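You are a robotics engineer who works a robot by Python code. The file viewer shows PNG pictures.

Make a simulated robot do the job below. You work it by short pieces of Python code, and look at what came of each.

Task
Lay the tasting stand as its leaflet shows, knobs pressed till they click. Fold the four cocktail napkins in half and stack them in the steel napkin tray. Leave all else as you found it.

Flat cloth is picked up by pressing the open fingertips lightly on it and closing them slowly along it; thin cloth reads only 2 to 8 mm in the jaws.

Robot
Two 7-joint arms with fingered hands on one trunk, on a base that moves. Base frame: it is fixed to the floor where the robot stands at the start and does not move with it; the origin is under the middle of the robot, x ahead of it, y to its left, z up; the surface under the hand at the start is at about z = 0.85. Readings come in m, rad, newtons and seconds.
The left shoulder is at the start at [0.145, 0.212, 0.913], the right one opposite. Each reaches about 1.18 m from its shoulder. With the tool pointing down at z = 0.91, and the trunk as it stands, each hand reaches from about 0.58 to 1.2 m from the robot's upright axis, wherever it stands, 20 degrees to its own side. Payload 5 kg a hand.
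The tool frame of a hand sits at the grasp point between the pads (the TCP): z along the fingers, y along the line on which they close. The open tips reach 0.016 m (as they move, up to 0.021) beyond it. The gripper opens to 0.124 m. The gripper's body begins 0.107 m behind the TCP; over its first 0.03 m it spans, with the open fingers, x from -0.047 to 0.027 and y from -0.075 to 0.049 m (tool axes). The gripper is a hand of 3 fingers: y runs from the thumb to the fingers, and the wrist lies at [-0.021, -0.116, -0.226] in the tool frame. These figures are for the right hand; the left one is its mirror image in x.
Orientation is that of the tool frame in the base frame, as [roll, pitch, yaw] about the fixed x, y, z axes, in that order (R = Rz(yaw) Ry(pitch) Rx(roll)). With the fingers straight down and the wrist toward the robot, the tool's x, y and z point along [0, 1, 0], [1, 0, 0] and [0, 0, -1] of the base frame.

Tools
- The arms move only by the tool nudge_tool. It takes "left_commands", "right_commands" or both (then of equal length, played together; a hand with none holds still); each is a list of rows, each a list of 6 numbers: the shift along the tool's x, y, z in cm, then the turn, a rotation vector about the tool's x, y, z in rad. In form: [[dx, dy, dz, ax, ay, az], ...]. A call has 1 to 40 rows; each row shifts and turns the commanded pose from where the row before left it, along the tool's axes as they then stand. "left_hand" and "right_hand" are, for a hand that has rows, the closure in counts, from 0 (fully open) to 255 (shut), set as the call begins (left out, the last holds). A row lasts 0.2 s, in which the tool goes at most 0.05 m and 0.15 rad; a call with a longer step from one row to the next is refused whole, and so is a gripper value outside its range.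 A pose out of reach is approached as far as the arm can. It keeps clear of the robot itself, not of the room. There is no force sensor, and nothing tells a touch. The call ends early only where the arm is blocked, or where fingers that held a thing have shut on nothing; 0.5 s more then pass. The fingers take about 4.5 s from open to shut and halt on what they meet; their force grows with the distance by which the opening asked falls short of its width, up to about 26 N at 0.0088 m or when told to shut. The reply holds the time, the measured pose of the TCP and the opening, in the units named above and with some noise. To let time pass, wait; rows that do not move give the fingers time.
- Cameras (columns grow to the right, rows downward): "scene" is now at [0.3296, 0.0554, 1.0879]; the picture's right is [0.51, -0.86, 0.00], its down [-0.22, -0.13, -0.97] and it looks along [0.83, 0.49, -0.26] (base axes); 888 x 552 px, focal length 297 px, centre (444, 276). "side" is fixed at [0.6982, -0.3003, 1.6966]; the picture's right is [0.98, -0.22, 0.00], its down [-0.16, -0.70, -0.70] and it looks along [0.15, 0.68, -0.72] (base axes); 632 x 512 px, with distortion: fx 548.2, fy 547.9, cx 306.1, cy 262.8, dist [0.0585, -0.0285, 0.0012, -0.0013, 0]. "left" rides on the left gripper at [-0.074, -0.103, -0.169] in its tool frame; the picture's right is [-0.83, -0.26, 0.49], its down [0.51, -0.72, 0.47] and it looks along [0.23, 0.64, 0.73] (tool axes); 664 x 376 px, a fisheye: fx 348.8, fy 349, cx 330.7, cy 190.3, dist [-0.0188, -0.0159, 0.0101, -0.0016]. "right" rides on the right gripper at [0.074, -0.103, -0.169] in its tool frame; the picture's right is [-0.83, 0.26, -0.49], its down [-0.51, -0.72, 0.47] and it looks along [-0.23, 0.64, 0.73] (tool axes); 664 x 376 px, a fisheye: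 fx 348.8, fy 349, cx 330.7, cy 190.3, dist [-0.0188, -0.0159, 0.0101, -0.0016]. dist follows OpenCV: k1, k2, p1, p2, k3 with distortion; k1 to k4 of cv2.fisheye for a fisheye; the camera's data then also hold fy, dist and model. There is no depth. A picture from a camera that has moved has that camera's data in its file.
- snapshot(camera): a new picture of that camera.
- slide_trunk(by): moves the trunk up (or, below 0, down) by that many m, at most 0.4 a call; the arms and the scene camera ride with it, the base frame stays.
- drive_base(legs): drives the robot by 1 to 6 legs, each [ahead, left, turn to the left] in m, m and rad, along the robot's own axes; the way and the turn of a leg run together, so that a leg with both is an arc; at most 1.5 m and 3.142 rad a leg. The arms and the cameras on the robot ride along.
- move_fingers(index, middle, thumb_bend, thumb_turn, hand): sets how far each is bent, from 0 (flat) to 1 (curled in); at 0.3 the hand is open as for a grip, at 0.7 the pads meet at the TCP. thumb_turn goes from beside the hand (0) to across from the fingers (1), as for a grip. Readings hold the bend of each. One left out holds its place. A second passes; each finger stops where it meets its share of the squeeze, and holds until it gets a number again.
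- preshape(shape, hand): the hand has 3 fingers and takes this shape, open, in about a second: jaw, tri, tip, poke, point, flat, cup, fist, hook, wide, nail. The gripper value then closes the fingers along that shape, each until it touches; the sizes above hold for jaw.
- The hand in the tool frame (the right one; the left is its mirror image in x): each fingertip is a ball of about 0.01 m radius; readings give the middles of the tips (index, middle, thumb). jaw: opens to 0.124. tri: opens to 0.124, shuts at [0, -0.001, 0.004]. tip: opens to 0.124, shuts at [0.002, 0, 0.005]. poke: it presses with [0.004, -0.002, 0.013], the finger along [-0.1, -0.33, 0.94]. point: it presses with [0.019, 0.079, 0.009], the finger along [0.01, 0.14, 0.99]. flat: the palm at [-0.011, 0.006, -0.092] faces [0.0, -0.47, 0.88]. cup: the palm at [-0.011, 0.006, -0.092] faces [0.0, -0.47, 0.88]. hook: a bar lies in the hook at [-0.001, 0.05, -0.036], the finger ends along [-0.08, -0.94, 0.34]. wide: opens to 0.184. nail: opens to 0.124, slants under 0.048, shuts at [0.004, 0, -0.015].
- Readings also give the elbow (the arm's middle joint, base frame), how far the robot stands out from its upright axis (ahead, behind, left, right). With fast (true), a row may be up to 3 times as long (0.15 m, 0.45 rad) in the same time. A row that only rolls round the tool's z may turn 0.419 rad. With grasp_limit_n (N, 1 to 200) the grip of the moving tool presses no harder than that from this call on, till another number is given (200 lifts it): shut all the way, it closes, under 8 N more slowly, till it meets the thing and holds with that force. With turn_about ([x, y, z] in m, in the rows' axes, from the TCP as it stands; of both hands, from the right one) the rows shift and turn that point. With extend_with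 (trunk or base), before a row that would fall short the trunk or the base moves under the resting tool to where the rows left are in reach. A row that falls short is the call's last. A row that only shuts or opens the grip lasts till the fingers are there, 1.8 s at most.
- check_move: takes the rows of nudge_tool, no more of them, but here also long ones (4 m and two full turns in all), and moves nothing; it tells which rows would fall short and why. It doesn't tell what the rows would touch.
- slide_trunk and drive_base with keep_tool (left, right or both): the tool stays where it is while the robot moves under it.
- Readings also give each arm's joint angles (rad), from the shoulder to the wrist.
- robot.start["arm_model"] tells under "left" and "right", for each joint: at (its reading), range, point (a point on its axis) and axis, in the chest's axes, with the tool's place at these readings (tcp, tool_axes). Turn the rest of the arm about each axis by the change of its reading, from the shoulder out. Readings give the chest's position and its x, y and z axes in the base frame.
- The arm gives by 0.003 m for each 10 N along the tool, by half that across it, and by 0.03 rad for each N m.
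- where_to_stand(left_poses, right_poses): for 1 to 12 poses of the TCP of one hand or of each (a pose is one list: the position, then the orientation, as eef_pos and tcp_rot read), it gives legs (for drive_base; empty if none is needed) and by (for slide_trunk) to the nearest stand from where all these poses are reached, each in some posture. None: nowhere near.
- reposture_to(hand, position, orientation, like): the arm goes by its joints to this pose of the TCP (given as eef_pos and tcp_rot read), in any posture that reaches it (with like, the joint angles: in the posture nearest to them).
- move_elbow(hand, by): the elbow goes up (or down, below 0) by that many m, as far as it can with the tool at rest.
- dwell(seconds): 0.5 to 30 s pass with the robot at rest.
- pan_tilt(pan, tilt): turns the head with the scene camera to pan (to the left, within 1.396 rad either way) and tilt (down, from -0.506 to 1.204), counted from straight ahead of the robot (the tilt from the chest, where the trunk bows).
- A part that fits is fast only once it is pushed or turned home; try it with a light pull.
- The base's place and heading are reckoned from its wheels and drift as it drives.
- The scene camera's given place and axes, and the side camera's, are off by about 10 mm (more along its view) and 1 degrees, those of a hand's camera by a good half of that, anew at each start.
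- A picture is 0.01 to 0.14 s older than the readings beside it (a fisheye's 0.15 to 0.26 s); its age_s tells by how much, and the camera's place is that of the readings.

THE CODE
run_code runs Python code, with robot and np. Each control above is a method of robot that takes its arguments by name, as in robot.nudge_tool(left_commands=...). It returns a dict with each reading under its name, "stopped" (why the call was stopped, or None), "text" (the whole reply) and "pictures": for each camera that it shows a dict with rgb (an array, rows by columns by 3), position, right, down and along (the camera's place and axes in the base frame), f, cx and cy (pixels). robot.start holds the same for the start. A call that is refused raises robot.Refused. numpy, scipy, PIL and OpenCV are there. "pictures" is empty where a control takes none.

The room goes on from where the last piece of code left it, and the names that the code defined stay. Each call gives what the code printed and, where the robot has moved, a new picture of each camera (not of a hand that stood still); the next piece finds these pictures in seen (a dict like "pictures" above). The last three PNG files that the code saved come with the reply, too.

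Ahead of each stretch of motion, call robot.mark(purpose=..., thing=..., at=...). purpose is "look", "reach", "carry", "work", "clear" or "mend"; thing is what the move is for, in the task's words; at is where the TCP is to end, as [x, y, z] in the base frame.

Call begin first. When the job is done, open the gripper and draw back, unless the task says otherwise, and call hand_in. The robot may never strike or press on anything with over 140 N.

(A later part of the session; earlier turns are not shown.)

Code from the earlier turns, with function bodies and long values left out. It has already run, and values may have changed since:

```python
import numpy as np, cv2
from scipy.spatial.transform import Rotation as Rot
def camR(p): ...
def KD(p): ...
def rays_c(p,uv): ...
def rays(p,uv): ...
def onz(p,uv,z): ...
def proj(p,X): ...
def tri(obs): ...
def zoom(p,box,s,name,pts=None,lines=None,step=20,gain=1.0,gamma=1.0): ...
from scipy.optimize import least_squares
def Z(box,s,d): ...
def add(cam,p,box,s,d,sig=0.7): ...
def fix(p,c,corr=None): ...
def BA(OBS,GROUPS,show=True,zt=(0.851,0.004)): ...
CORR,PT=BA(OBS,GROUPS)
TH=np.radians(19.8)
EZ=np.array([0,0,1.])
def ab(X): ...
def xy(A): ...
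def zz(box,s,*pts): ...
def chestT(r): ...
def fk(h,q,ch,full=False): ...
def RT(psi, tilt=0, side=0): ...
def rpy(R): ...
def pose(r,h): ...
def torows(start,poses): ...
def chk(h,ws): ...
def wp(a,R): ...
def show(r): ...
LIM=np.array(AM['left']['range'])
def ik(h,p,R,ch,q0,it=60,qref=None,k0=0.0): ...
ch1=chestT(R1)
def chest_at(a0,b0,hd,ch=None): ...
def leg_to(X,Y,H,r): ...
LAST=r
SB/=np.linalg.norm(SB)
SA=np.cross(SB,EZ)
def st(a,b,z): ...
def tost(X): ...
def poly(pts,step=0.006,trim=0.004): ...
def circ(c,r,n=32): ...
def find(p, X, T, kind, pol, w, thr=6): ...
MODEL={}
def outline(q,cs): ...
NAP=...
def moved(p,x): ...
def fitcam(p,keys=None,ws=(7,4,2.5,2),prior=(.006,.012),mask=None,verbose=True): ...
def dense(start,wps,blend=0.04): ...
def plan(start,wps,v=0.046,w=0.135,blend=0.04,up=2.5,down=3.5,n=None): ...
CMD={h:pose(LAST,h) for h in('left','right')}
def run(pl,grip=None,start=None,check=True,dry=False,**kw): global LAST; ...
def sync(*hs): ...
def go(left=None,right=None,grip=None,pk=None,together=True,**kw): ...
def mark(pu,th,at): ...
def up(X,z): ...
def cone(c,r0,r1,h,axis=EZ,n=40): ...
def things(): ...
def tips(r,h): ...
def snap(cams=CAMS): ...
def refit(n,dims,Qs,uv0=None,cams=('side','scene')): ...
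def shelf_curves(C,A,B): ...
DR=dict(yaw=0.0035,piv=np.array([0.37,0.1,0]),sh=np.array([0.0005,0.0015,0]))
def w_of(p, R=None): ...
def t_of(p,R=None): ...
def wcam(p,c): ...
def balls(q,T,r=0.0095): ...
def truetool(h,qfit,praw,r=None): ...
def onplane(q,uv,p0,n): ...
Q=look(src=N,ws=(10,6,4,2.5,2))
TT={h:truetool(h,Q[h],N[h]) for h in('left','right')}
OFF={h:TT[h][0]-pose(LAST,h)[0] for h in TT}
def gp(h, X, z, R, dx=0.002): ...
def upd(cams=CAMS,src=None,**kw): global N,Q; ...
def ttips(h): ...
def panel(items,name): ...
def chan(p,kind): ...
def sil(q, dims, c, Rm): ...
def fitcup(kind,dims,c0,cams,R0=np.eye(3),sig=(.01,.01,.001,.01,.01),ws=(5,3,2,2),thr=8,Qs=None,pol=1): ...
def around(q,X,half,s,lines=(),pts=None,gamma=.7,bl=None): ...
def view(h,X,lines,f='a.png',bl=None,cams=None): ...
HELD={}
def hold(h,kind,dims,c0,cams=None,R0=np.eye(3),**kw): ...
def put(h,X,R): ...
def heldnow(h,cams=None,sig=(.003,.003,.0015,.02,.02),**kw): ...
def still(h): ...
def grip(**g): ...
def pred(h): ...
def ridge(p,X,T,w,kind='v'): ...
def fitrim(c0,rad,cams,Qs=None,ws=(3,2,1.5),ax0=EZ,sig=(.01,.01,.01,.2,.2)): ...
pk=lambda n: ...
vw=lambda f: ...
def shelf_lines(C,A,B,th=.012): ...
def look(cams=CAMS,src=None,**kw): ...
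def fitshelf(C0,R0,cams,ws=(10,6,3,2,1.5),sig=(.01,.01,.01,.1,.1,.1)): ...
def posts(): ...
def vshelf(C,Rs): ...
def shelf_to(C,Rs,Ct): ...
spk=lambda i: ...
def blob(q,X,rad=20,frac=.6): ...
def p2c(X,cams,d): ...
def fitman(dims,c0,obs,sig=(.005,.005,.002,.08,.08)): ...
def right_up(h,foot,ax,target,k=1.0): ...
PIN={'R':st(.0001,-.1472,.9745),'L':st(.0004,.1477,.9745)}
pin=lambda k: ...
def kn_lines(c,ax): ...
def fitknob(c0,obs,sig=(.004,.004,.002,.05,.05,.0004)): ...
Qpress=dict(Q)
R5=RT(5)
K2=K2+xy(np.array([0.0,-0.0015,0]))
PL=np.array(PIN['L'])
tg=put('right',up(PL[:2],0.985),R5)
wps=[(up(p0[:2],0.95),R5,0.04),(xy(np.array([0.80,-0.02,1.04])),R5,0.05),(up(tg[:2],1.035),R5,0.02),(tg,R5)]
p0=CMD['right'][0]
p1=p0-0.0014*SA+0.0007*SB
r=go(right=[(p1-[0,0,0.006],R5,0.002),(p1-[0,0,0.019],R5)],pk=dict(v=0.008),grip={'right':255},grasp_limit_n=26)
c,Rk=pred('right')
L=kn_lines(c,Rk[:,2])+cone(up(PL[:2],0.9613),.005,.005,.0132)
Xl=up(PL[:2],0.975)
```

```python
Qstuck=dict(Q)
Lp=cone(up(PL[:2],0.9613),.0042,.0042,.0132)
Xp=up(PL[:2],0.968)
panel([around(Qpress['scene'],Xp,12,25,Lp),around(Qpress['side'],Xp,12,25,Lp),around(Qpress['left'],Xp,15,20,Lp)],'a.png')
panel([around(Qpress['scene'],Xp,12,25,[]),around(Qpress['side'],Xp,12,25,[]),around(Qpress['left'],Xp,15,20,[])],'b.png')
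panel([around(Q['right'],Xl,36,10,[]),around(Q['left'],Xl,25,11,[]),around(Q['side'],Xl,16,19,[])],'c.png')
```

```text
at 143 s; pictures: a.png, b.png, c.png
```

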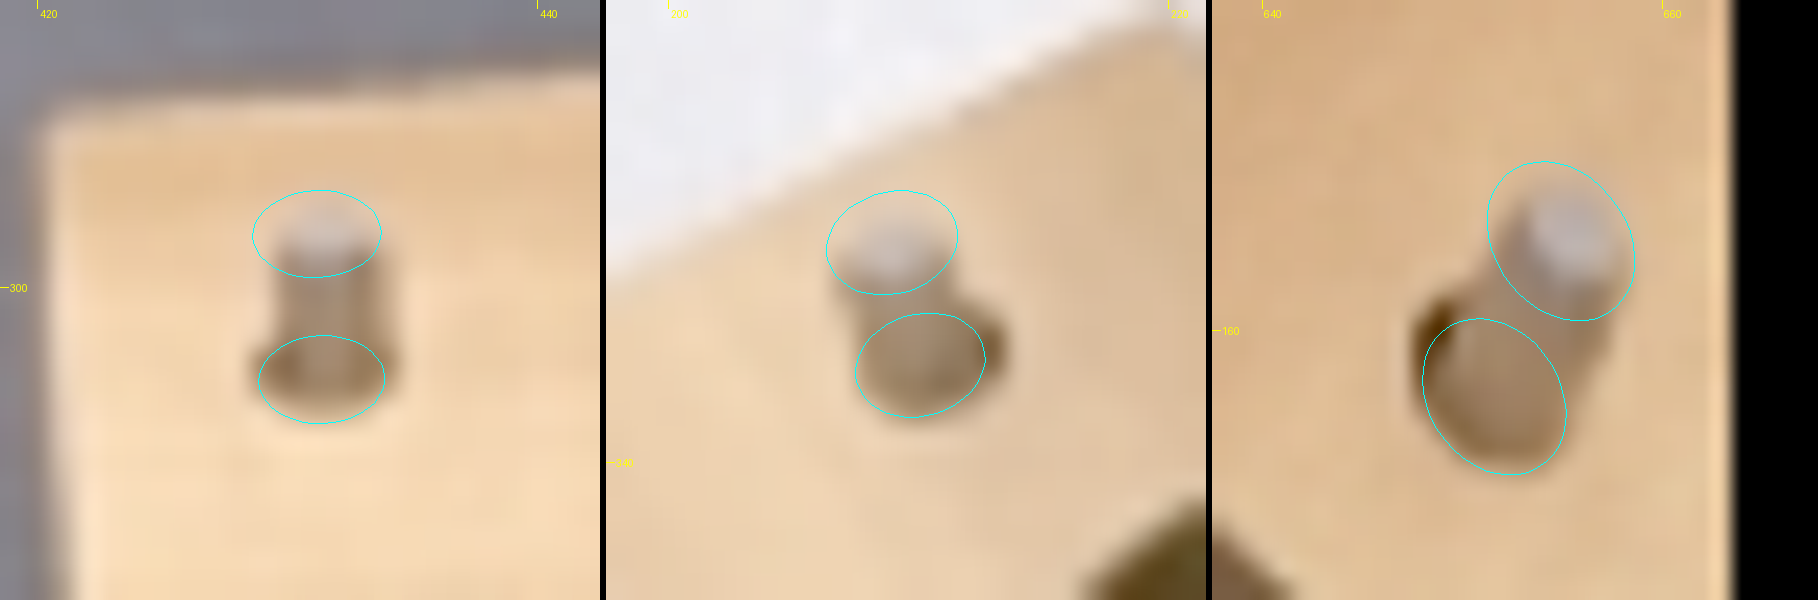

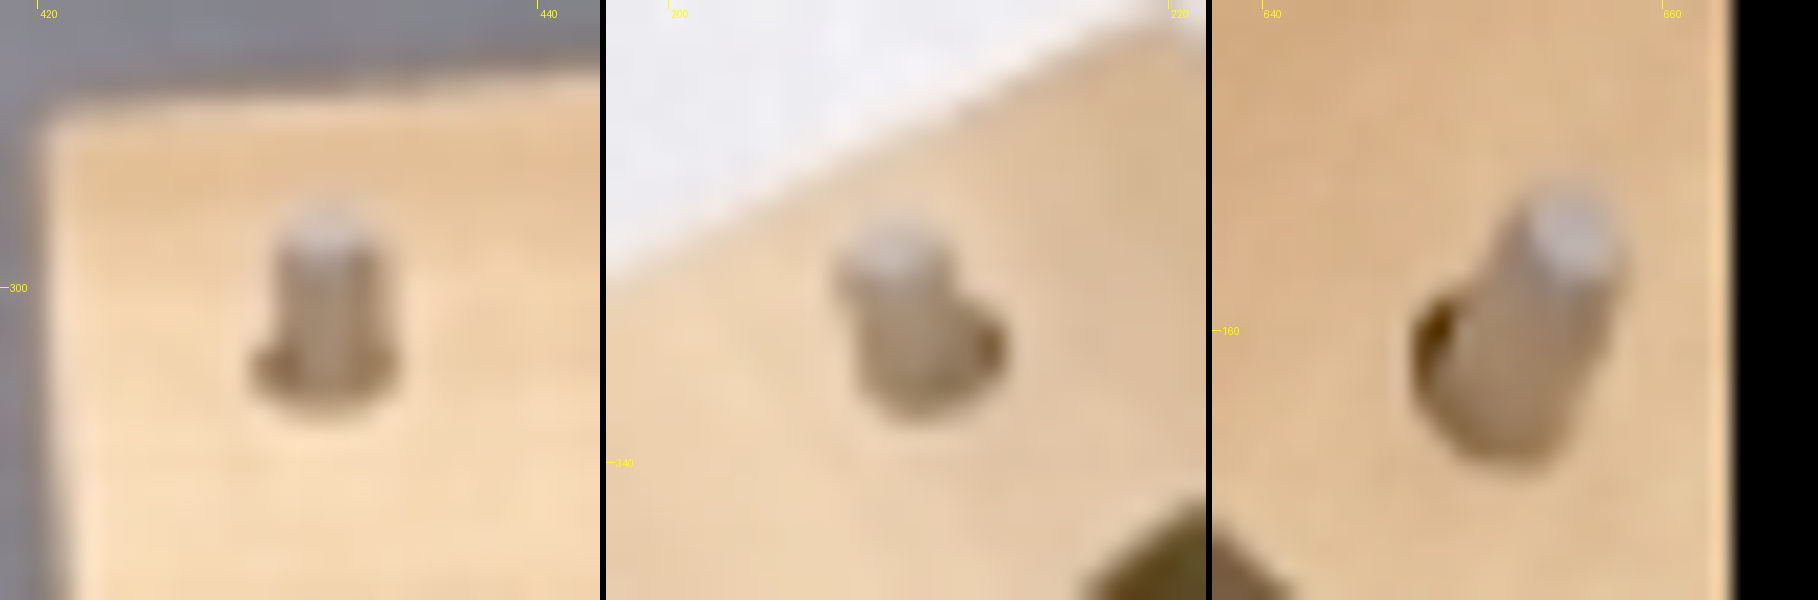

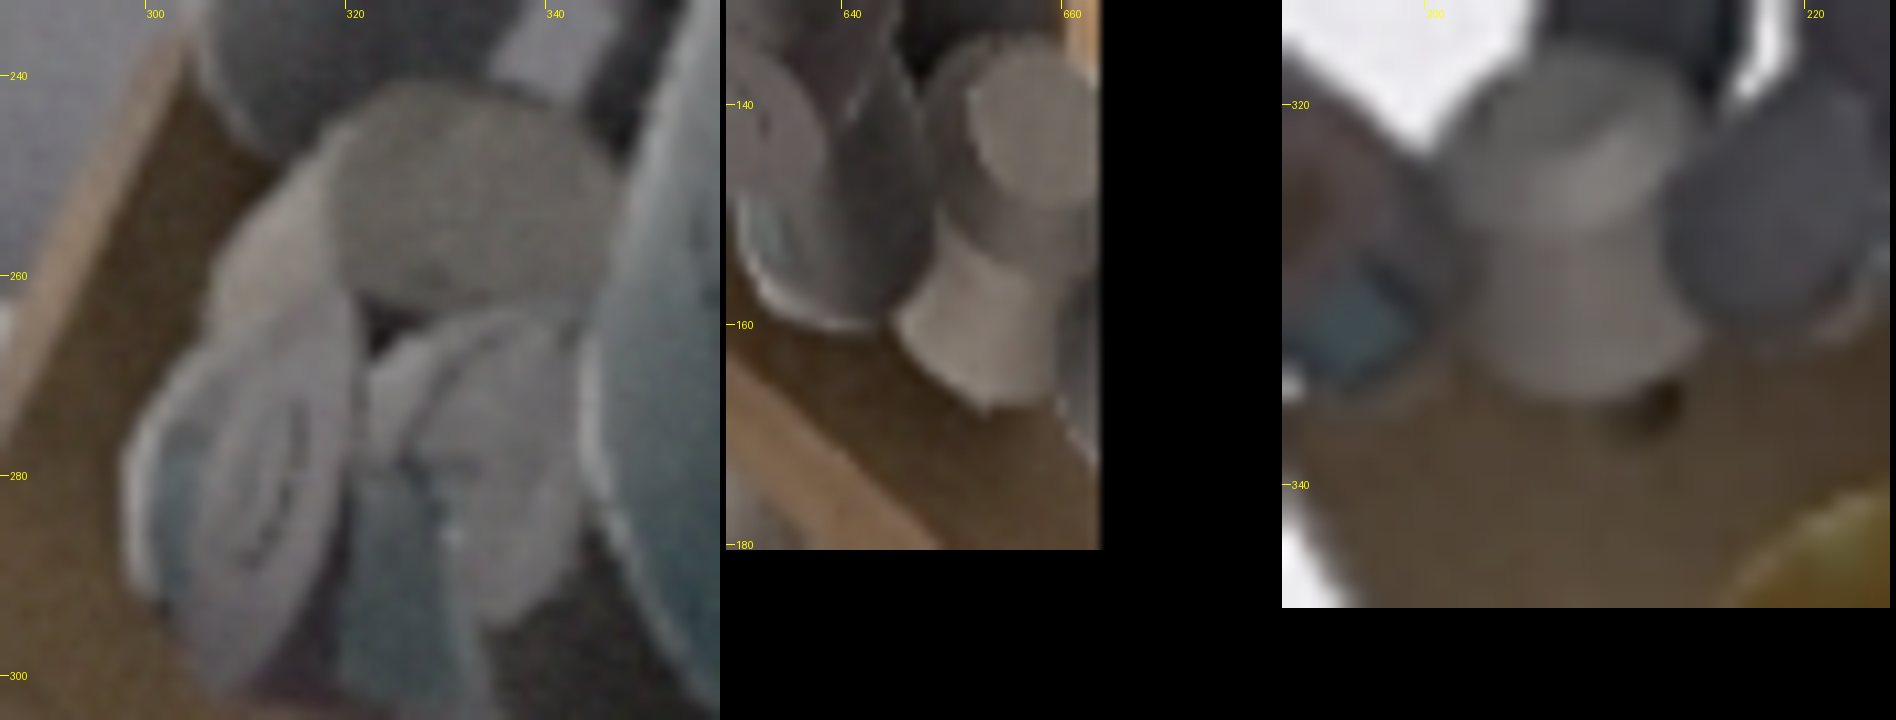

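```python
obs={'right':{'sil':np.array([(306.0,264.5),(307,259.5),(311.5,253),(316.5,248),(320.5,243.5),(326.5,240.5),(333.5,241),(341.5,243.7),(346.5,248.5)])},
'left':{'sil':np.array([(644.9,159.6),(648.1,164.4),(652.6,167.4),(658.1,166.9),(649,136.9),(654.5,133.7),(659.9,134.2)])},
'side':{'sil':np.array([(200.8,322.4),(204,318.2),(208.2,316.9),(212.4,318.2),(214.3,321.1),(202.4,332.2),(205.1,334.9),(208.7,335.7),(212.4,334.5),(214.5,332.4)])}}
def fitknob2(c0,obs,QQ,sig=(.004,.004,.003,.06,.06,.0004,.001)):
    def L(x):
        c=c0+x[:3]; ax=Rot.from_rotvec([x[3],x[4],0]).apply(EZ); r=.011+x[5]; H=.0215+x[6]
        return c,ax,cone(c,r,r,H-.0035,axis=ax,n=90)+cone(c+ax*H,r-.0035,r-.0035,0,axis=ax,n=90)[:1]
    def f(x):
        out=[]
        for k,o in obs.items():
            A=proj(QQ[k],np.vstack(L(x)[2])); H=A[cv2.convexHull(A.astype(np.float32),returnPoints=False)[:,0]]; H=np.vstack([H,H[:1]]); a,b=H[:-1],H[1:]
            n=np.c_[(b-a)[:,1],-(b-a)[:,0]]; n/=np.linalg.norm(n,axis=1,keepdims=True)+1e-12; n*=np.sign(((a-H.mean(0))*n).sum(1))[:,None]
            out+=[((p-a)*n).sum(1).max()/(.7 if k in('left','right') else .4) for p in o['sil']]
        return np.r_[out,x/np.array(sig)]
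    s=least_squares(f,np.zeros(7),x_scale=.003,jac='3-point'); c,ax,Ls=L(s.x)
    print('foot',tost(c),'axis',np.round([ax@SA,ax@SB],3),'r',.011+s.x[5],'H',.0215+s.x[6],'rms',np.sqrt((s.fun[:-7]**2).mean()).round(2)); return c,ax,Ls
ck,axk,Ls=fitknob2(c,obs,Q)
pts={'scene':(431.56,297.7),'side':(209.0,331.5),'left':(655.4,155.0)}
s=least_squares(lambda X:np.concatenate([proj(Qpress[k],X[None])[0]-np.array(v) for k,v in pts.items()]),PL,x_scale=.003)
print('pin top',tost(s.x),s.fun.round(2)); PLn=s.x
panel([around(Q['right'],Xl,36,10,Ls),around(Q['left'],Xl,25,11,Ls),around(Q['side'],Xl,16,19,Ls)],'c.png')
```

```text
foot [0.0013 0.149  0.9749] axis [0.019 0.071] r 0.011113934744978925 H 0.022403796998906038 rms 0.62
pin top [0.0003 0.147  0.9748] [ 0.03  0.06  0.04 -0.08  0.02  0.01]
at 143 s; pictures: c.png
```

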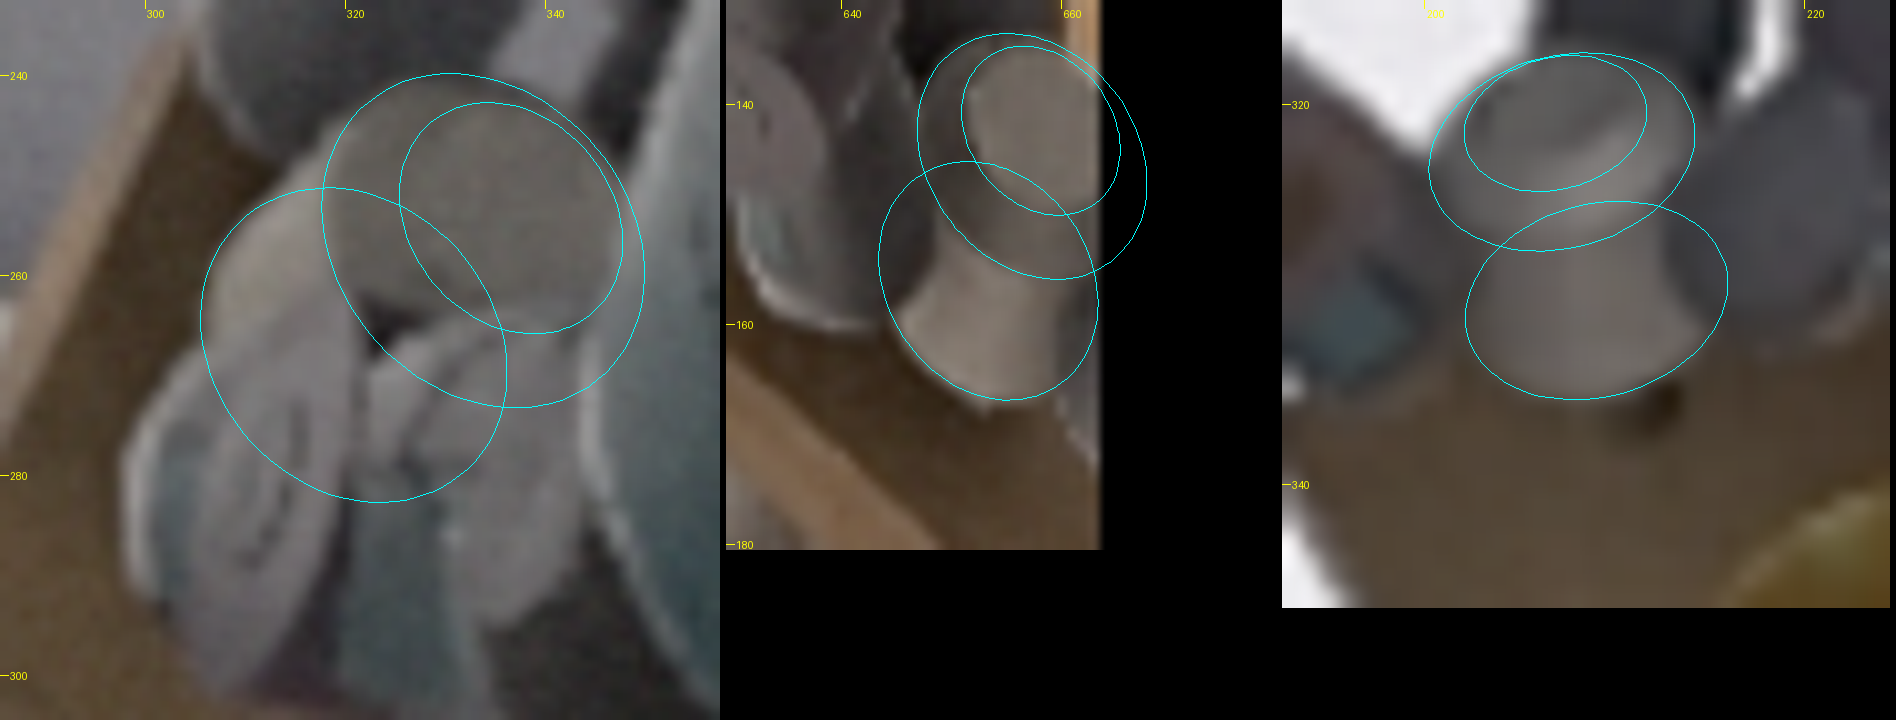

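```python
p0=CMD['right'][0]
p1=p0+[0,0,0.0080]-0.0009*SA-0.0012*SB
mark('mend','second knob: centre it over the pin',p1)
r=run({'right':[(p0+[0,0,0.0045],R5),(p0+[0,0,0.0080],R5),(p1,R5)]},check=False)
print(r['right_fingertips'])
upd(ws=(8,5,3,2))
c,Rk=pred('right'); print('foot',tost(c),'pin',tost(PLn))
panel([around(Q['right'],Xl,36,10,[]),around(Q['left'],Xl,25,11,[]),around(Q['side'],Xl,16,19,[])],'c.png')
```

```text
right n 3 t 143.9 at [0.698  0.038  0.9966] err mm [1.6 0.3 1. ] rot [ 0.003  0.004 -0.004] gap 0.0104 elbow [ 0.41 -0.4   1.24] q [2.265, 0.218, -1.576, 2.054, 1.096, -1.293, 1.26]
[[0.0108, 0.0147, 0.0044], [-0.0157, 0.0143, 0.0059], [0.0007, -0.0155, 0.0031]]
scene fit n 562 inl 559 med 0.18 x [ 0.0023 -0.     -0.0001  0.0029 -0.0006  0.0012]
left fit n 197 inl 197 med 0.24 x [ 0.0042  0.0007 -0.0021  0.0017  0.0036 -0.0013]
right fit n 241 inl 241 med 0.29 x [ 0.0051 -0.0021 -0.002  -0.0017  0.0027 -0.0005]
left true [0.7835 0.3016 1.0779] off mm [ 3.6  2.2 -2.3] rot [0.0028 0.0028 0.0022]
right true [0.7023 0.0364 0.9942] off mm [ 4.2 -1.5 -2.4] rot [-0.0007  0.0031  0.003 ]
foot [0.0002 0.1475 0.9754] pin [0.0003 0.147  0.9748]
at 144 s; pictures: scene, side, c.png
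```

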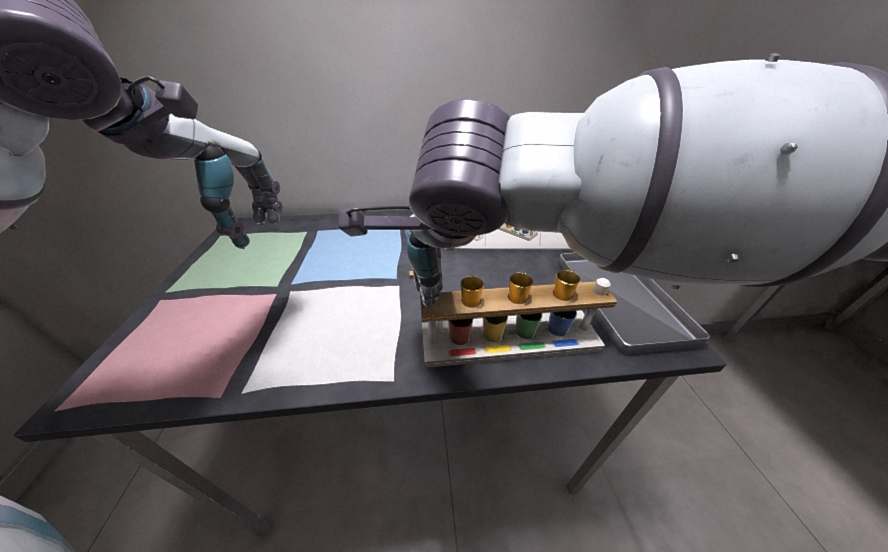

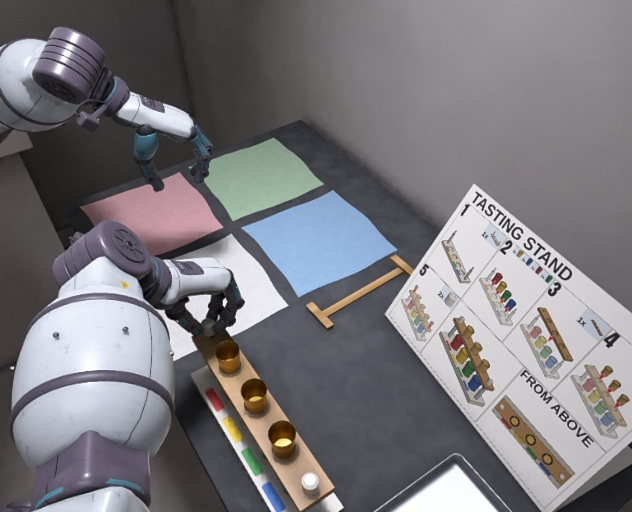

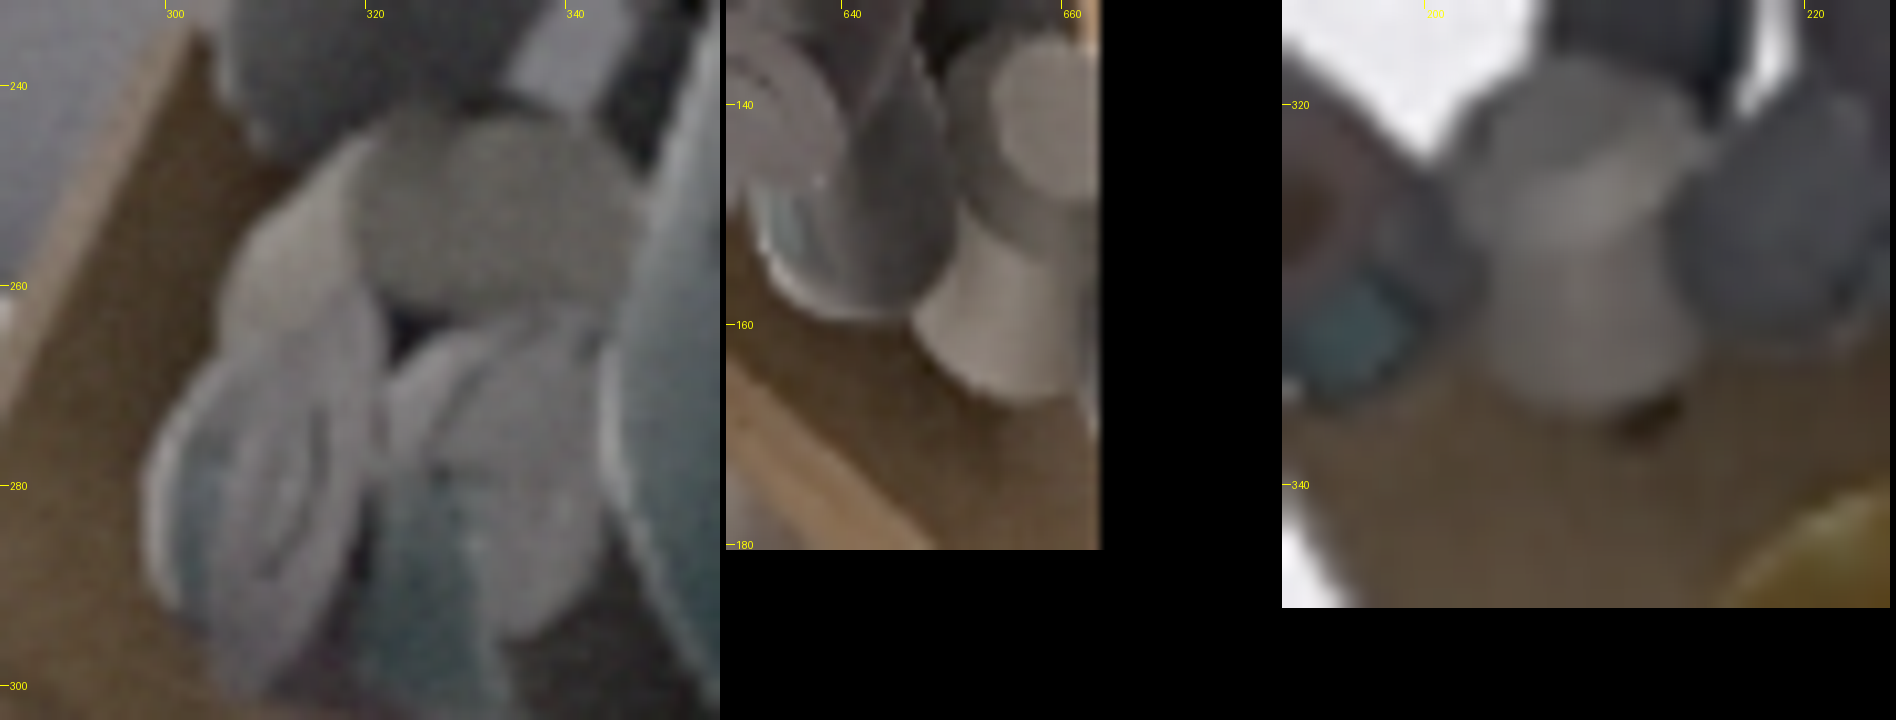

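```python
def px(pts,x0,X0,y0,Y0,s): return np.array([(x0+(X-X0)/s,y0+(Y-Y0)/s) for X,Y in pts])
obs={'right':{'sil':px([(218,335),(228,280),(262,230),(310,185),(355,143),(410,105),(480,100),(550,110),(605,135),(635,175)],300,165,240,85,10)},
'left':{'sil':px([(912,322),(945,370),(990,397),(1030,402),(1065,395),(955,65),(1000,32),(1050,30)],640,841,140,104,11)},
'side':{'sil':px([(1440,160),(1475,105),(1530,68),(1590,56),(1660,75),(1705,125),(1487,365),(1530,400),(1595,413),(1660,392),(1700,355)],200,1424,320,104,19)}}
ck,axk,Ls=fitknob2(c,obs,Q)
print('pin',tost(PLn))
panel([around(Q['right'],Xl,36,10,Ls),around(Q['left'],Xl,25,11,Ls),around(Q['side'],Xl,16,19,Ls)],'c.png')
```

```text
foot [0.0011 0.1478 0.9753] axis [0.021 0.024] r 0.011132508183346336 H 0.02270241752400183 rms 0.65
pin [0.0003 0.147  0.9748]
at 144 s; pictures: c.png
```

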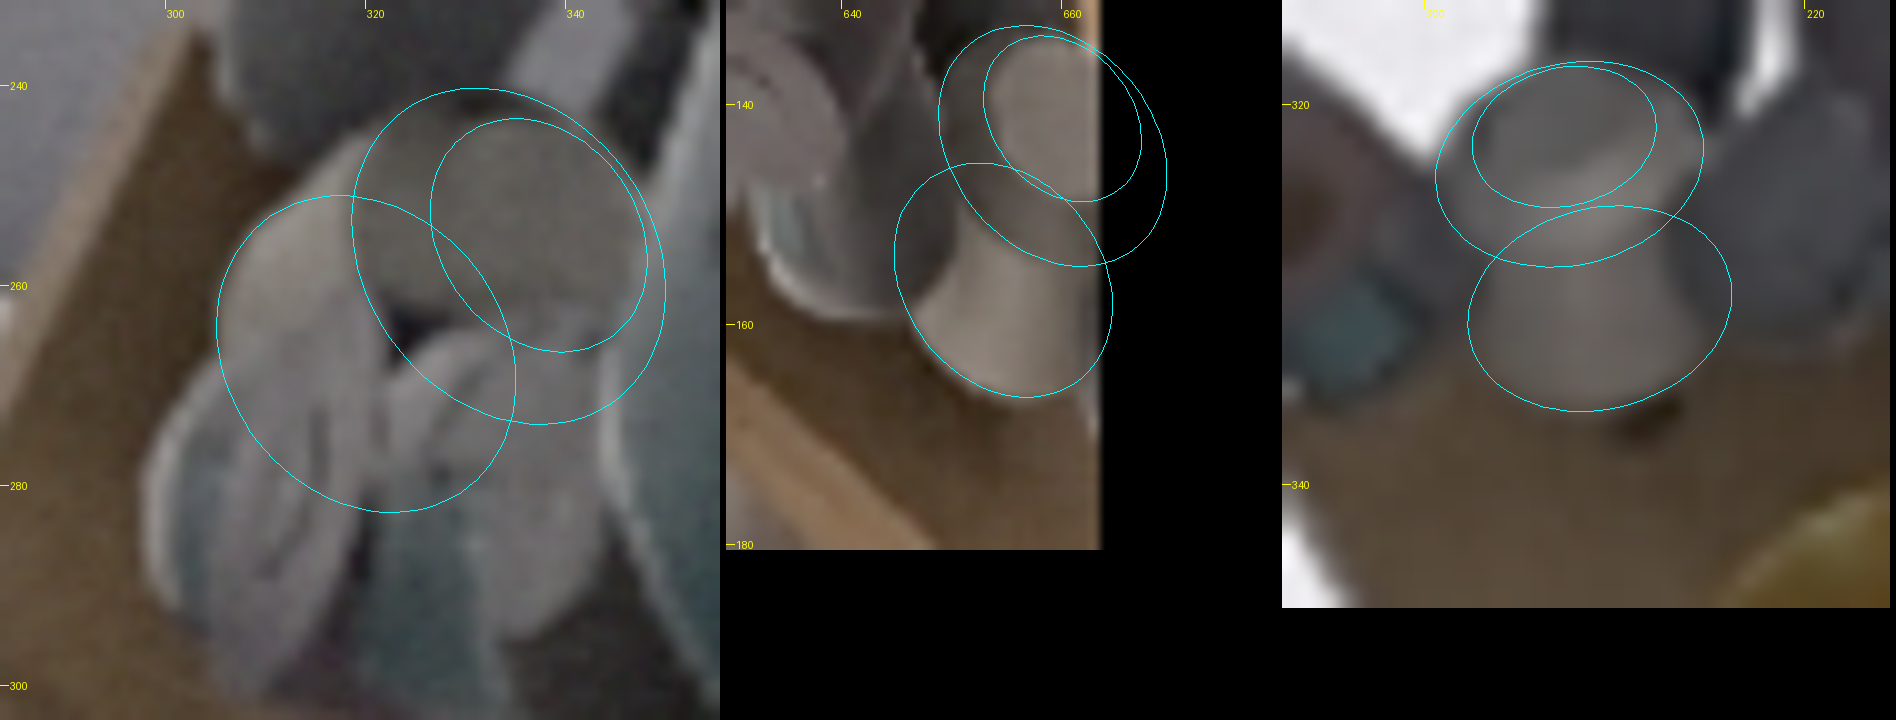

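```python
p0=CMD['right'][0]
p1=p0-0.0008*SA-0.0011*SB
mark('carry','second knob',p1-[0,0,0.014])
r=run({'right':[(p1,R5),(p1-[0,0,0.002],R5),(p1-[0,0,0.0045],R5),(p1-[0,0,0.007],R5)]},check=False)
print(r['right_fingertips'])
ez=pose(r,'right')[0][2]-CMD['right'][0][2]
if ez<0.0028:
    mark('work','second knob: press till it clicks',p1-[0,0,0.014])
    r=run({'right':[(p1-[0,0,d],R5) for d in(0.011,0.015,0.019,0.0225,0.0245)]},check=False)
    print(r['right_fingertips'])
upd(ws=(8,5,3,2))
c,Rk=pred('right'); print('foot',tost(c),'pin',tost(PLn))
cs=up(PLn[:2],0.9613); Ls=cone(cs,.0111,.0111,.019)+cone(cs+[0,0,.0225],.0076,.0076,0)[:1]
Xl=up(PL[:2],0.97)
panel([around(Q['right'],Xl,36,10,Ls),around(Q['left'],Xl,25,11,Ls),around(Q['side'],Xl,16,19,Ls)],'c.png')
```

```text
right n 4 t 145.0 at [0.6973 0.0372 0.9885] err mm [ 1.7  0.6 -0.1] rot [ 0.003  0.006 -0.004] gap 0.0116 elbow [ 0.41 -0.4   1.23] q [2.255, 0.22, -1.583, 2.058, 1.082, -1.292, 1.264]
[[0.0097, 0.0151, 0.0038], [-0.0157, 0.0143, 0.0059], [0.0006, -0.0171, 0.0031]]
right n 5 t 146.2 at [0.6974 0.0377 0.9814] err mm [ 1.8  1.1 10.3] rot [ 0.003 -0.003 -0.002] gap 0.0126 elbow [ 0.41 -0.4   1.23] q [2.251, 0.218, -1.599, 2.061, 1.063, -1.278, 1.274]
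[[0.009, 0.0136, 0.0037], [-0.0161, 0.0125, 0.0034], [0.0007, -0.0159, 0.0029]]
scene fit n 568 inl 565 med 0.18 x [ 0.0026  0.0003 -0.0001  0.0028 -0.0002  0.0014]
left fit n 200 inl 199 med 0.26 x [ 0.0039  0.0013 -0.0023  0.0018  0.0032 -0.0011]
right fit n 232 inl 223 med 0.26 x [ 0.0048 -0.0029 -0.001  -0.0024  0.0036  0.0009]
left true [0.7825 0.3025 1.0783] off mm [ 3.6  2.8 -2.5] rot [0.0028 0.0024 0.0024]
right true [0.7009 0.0356 0.98  ] off mm [ 3.5 -2.1 -1.4] rot [-0.0011  0.0042  0.0044]
foot [-0.001   0.1466  0.9612] pin [0.0003 0.147  0.9748]
at 146 s; pictures: scene, right, side, c.png
```

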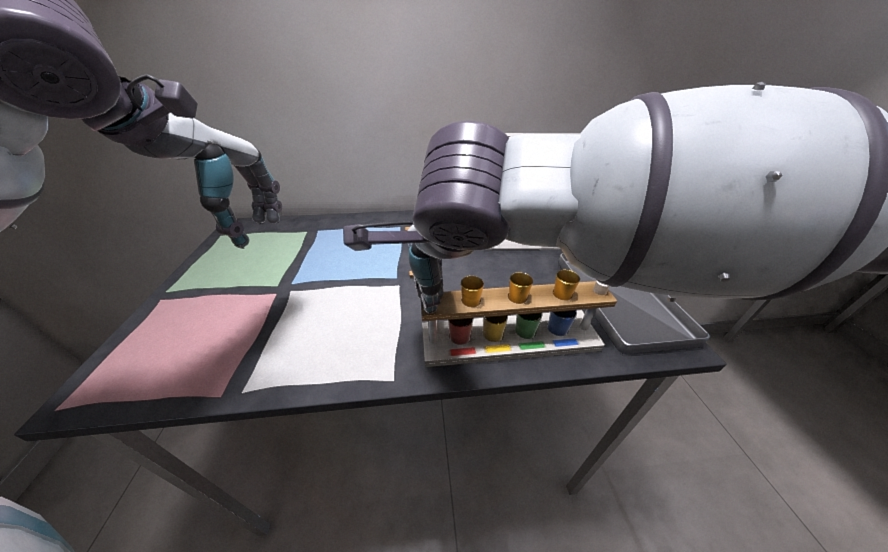

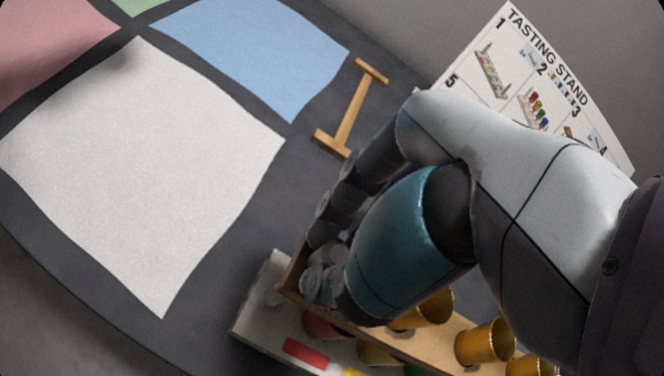

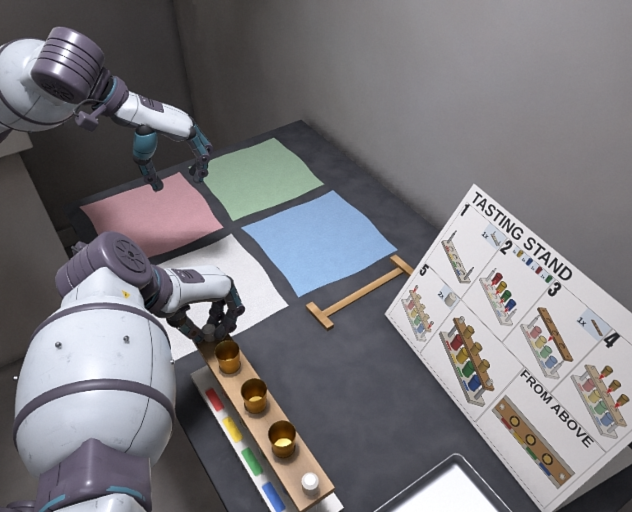

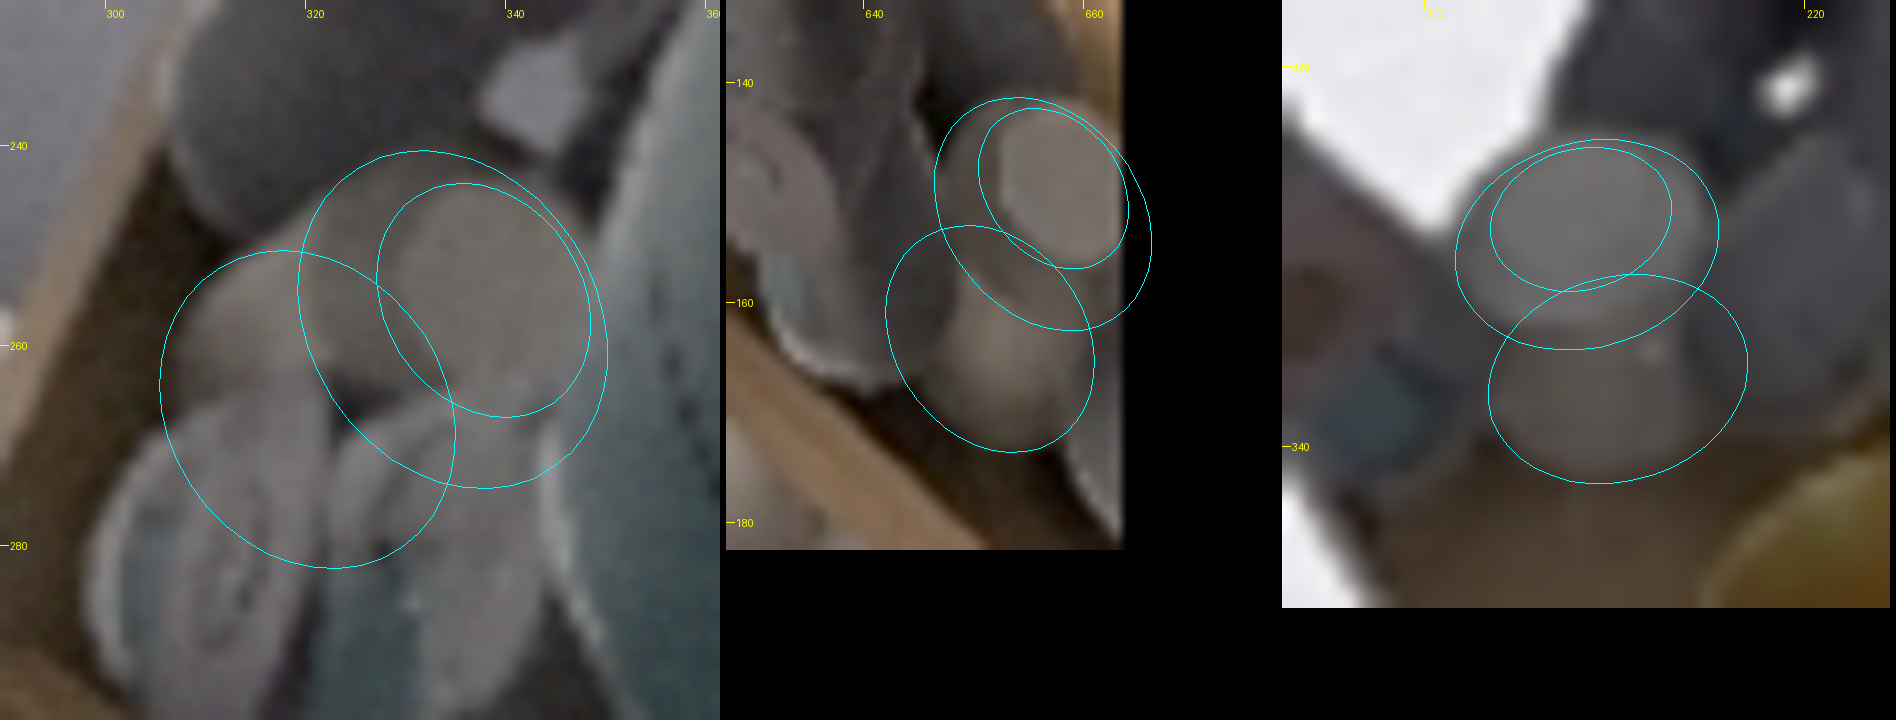

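```python
Qpress2=dict(Q)
p,R=CMD['right']; pm=pose(LAST,'right')[0]
tgt=np.array([p[0],p[1],0.9820])
mark('work','second knob: light pull to check the click',tgt+[0,0,0.004])
r=run({'right':[(np.array([p[0],p[1],0.977]),R),(tgt,R)]},check=False)
r=run({'right':[(tgt,R),(tgt+[0,0,0.002],R),(tgt+[0,0,0.004],R)]},grip={'right':255},check=False,grasp_limit_n=3)
print(r['right_fingertips'])
upd(ws=(8,5,3,2))
panel([around(Q['right'],Xl,36,10,Ls),around(Q['left'],Xl,25,11,Ls),around(Q['side'],Xl,16,19,Ls)],'c.png')
```

```text
right n 2 t 147.1 at [0.6976 0.0375 0.9825] err mm [1.9 1.  0.5] rot [ 0.006  0.006 -0.004] gap 0.0118 elbow [ 0.41 -0.4   1.23] q [2.253, 0.218, -1.593, 2.059, 1.075, -1.285, 1.271]
right n 3 t 147.9 at [0.6975 0.0372 0.9839] err mm [ 1.8  0.7 -2.1] rot [ 0.004  0.007 -0.004] gap 0.0122 elbow [ 0.41 -0.4   1.23] q [2.255, 0.22, -1.59, 2.059, 1.079, -1.286, 1.269]
[[0.0089, 0.0153, 0.0046], [-0.016, 0.0139, 0.0052], [0.0011, -0.0168, 0.0028]]
scene fit n 563 inl 561 med 0.19 x [ 0.0022 -0.0001  0.0003  0.0029 -0.0003  0.0015]
left fit n 196 inl 196 med 0.23 x [ 0.0032  0.0006 -0.0021  0.0021  0.0022 -0.0014]
right fit n 240 inl 235 med 0.28 x [ 0.0042 -0.0025 -0.002  -0.0022  0.0013 -0.0012]
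left true [0.7834 0.302  1.0777] off mm [ 2.9  2.4 -2.1] rot [0.0027 0.0014 0.0021]
right true [0.7009 0.0354 0.9818] off mm [ 3.4 -1.8 -2.1] rot [-0.0017  0.002   0.0023]
at 148 s; pictures: scene, side, c.png
```

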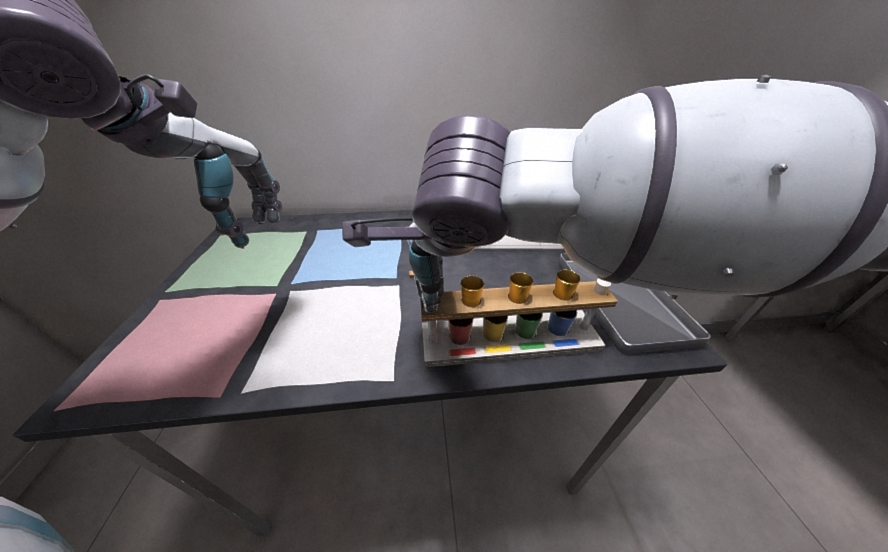

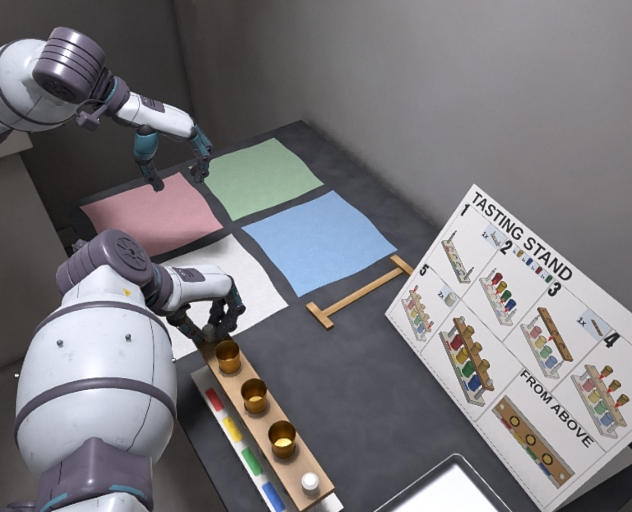

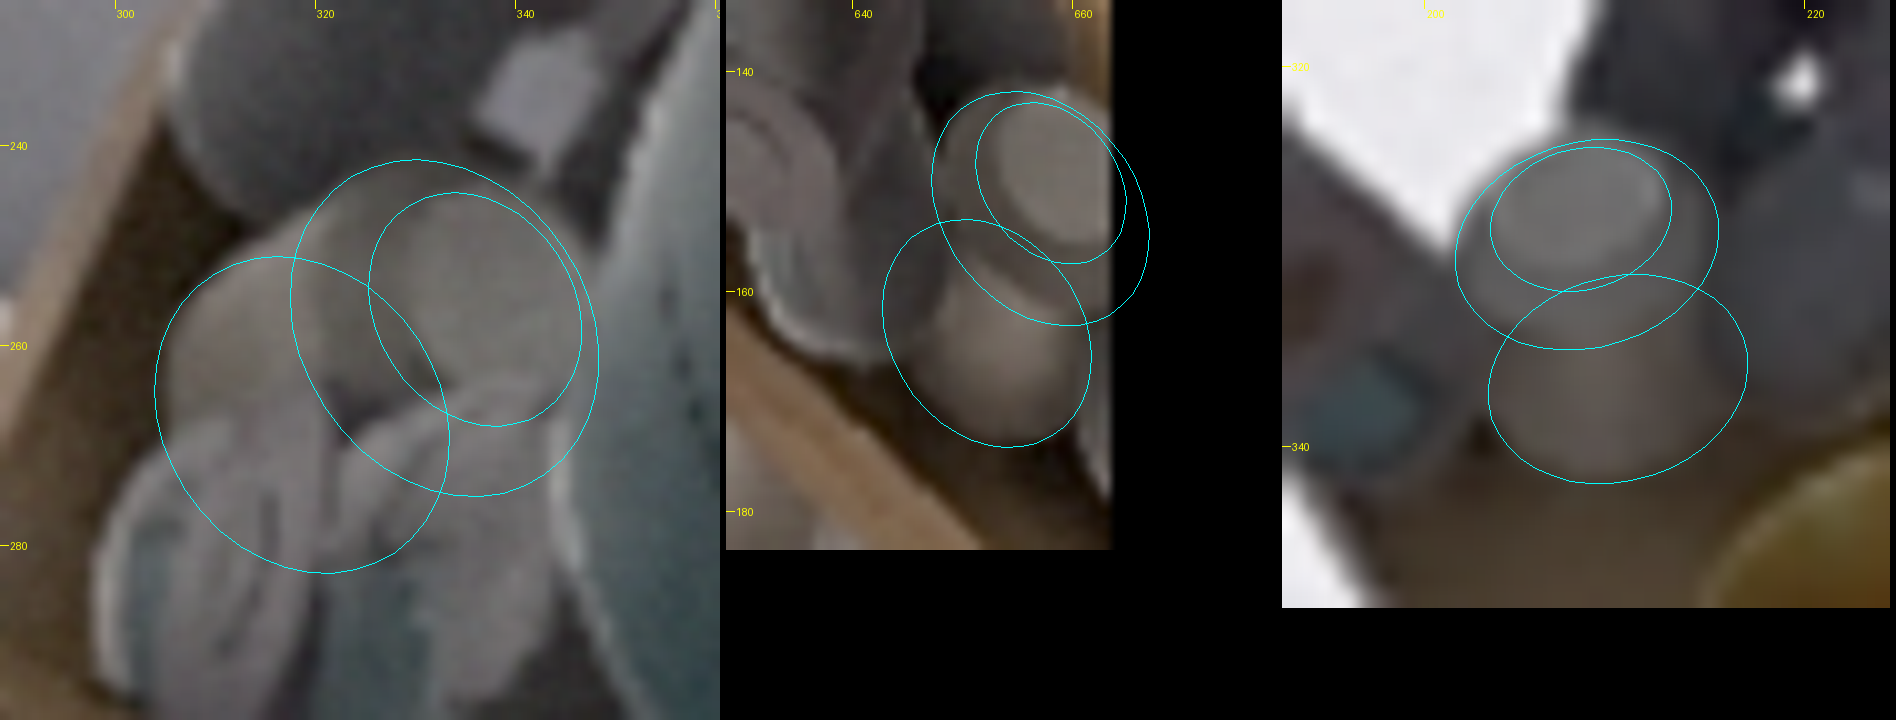

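```python
print(LIM, DR, TH)
print({k:(type(v), np.shape(v) if not isinstance(v,(dict,tuple,list)) else len(v)) for k,v in MODEL.items()})
print(NAP)
print({k:np.round(ab(np.array(v)),3) for k,v in PT.items()})
```

```text
[[-1.1519  2.9671]
 [-0.4014  2.5656]
 [-2.5656  2.5656]
 [ 0.0349  2.5133]
 [-2.8623  2.8623]
 [-2.0071  2.0071]
 [-3.002   3.002 ]] {'yaw': 0.0035, 'piv': array([0.37, 0.1 , 0.  ]), 'sh': array([0.0005, 0.0015, 0.    ])} 0.3455751918948773
{'base': (<class 'tuple'>, 5), 'l1': (<class 'tuple'>, 5), 'l2': (<class 'tuple'>, 5), 'l3': (<class 'tuple'>, 5), 'l4': (<class 'tuple'>, 5), 'nblue': (<class 'tuple'>, 5), 'ngreen': (<class 'tuple'>, 5), 'nwhite': (<class 'tuple'>, 5), 'npink': (<class 'tuple'>, 5), 'shelf': (<class 'tuple'>, 5)}
{'white': ['wNR', 'wFR', 'wFL', 'wNL'], 'blue': ['blNR', 'blFR', 'blFL', 'blNL'], 'green': ['gNR', 'gFR', 'gFL', 'gNL'], 'pink': ['pkNR', 'pkFR', 'pkFL', 'pkNL']}
{'bFL': array([0.748, 0.052, 0.868]), 'bFR': array([ 0.753, -0.279,  0.868]), 'bNL': array([0.658, 0.05 , 0.868]), 'bNR': array([ 0.663, -0.281,  0.868]), 'blFL': array([1.17 , 0.355, 0.849]), 'blFR': array([1.17 , 0.105, 0.849]), 'blNL': array([0.918, 0.358, 0.849]), 'blNR': array([0.917, 0.108, 0.849]), 'blue': array([ 0.926, -0.053,  0.906]), 'br1': array([ 0.839, -0.221,  0.893]), 'br2': array([1.214, 0.246, 0.893]), 'br3': array([1.222, 0.485, 0.893]), 'gFL': array([1.166, 0.633, 0.849]), 'gFR': array([1.166, 0.384, 0.849]), 'gNL': array([0.913, 0.637, 0.849]), 'gNR': array([0.913, 0.388, 0.849]), 'green': array([0.804, 0.028, 0.906]), 'k1': array([ 0.708, -0.018,  0.868]), 'k2': array([ 0.708, -0.083,  0.868]), 'k3': array([ 0.71 , -0.147,  0.868]), 'k4': array([ 0.711, -0.211,  0.868]), 'kn1': array([ 0.903, -0.18 ,  0.87 ]), 'kn2': array([ 0.946, -0.212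,  0.87 ]), 'lb': array([ 0.675, -0.212,  0.868]), 'leaf': array([ 1.032, -0.023,  0.854]), 'lg': array([ 0.674, -0.147,  0.868]), 'lr': array([ 0.672, -0.019,  0.868]), 'ly': array([ 0.673, -0.083,  0.868]), 'pLs': array([0.703, 0.033, 0.948]), 'pLt': array([0.704, 0.033, 0.974]), 'pRs': array([ 0.708, -0.262,  0.948]), 'pRt': array([ 0.708, -0.261,  0.974]), 'pkFL': array([0.887, 0.631, 0.849]), 'pkFR': array([0.885, 0.38 , 0.849]), 'pkNL': array([0.633, 0.63 , 0.849]), 'pkNR': array([0.633, 0.384, 0.849]), 'red': array([1.211, 0.163, 0.906]), 's1': array([0.954, 0.043, 0.874]), 's2': array([1.033, 0.047, 0.874]), 's3': array([1.114, 0.052, 0.874]), 'scFL': array([1.197, 0.083, 0.874]), 'scNL': array([0.867, 0.065, 0.874]), 'scNR': array([0.87 , 0.011, 0.874]), 'shF': array([1.181, 0.056, 0.874]), 'shN': array([0.887, 0.039, 0.874]), 'tFL': array([1.275, 0.669, 0.849]), 'wFL': array([0.892, 0.352, 0.849]), 'wFR': array([0.89 , 0.101, 0.849]), 'wNL': array([0.637, 0.353, 0.849]), 'wNR': array([0.637, 0.104, 0.849]), 'yellow': array([ 0.789, -0.124,  0.906])}
at 148 s; pictures: none, as the robot has not moved
```

```python
print(ch1)
def rect(a0,a1,b0,b1,z,n=20):
    c=[(a0,b0),(a1,b0),(a1,b1),(a0,b1),(a0,b0)]
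    return np.array([xy((*(np.array(c[i])+(np.array(c[i+1])-np.array(c[i]))*t),z)) for i in range(4) for t in np.linspace(0,1,n)])
Lt=[rect(.65,.945,-.48,-.31,.878)]
q=Qpress['scene']; zoom(q,(545,235,735,380),8,'a.png',lines=[proj(q,l) for l in Lt],gamma=.6)
q=Qpress['side']; zoom(q,(0,100,200,420),4,'b.png',gamma=.5)
q=Qpress2['side']; zoom(q,(350,430,540,512),8,'c.png',lines=[proj(q,l) for l in Lt],gamma=.8)
```

```text
(array([0.0682, 0.0004, 1.1798]), array([[ 0.8488,  0.0001,  0.5287],
       [-0.0002,  1.    ,  0.0001],
       [-0.5287, -0.0002,  0.8488]]))
at 148 s; pictures: a.png, b.png, c.png
```

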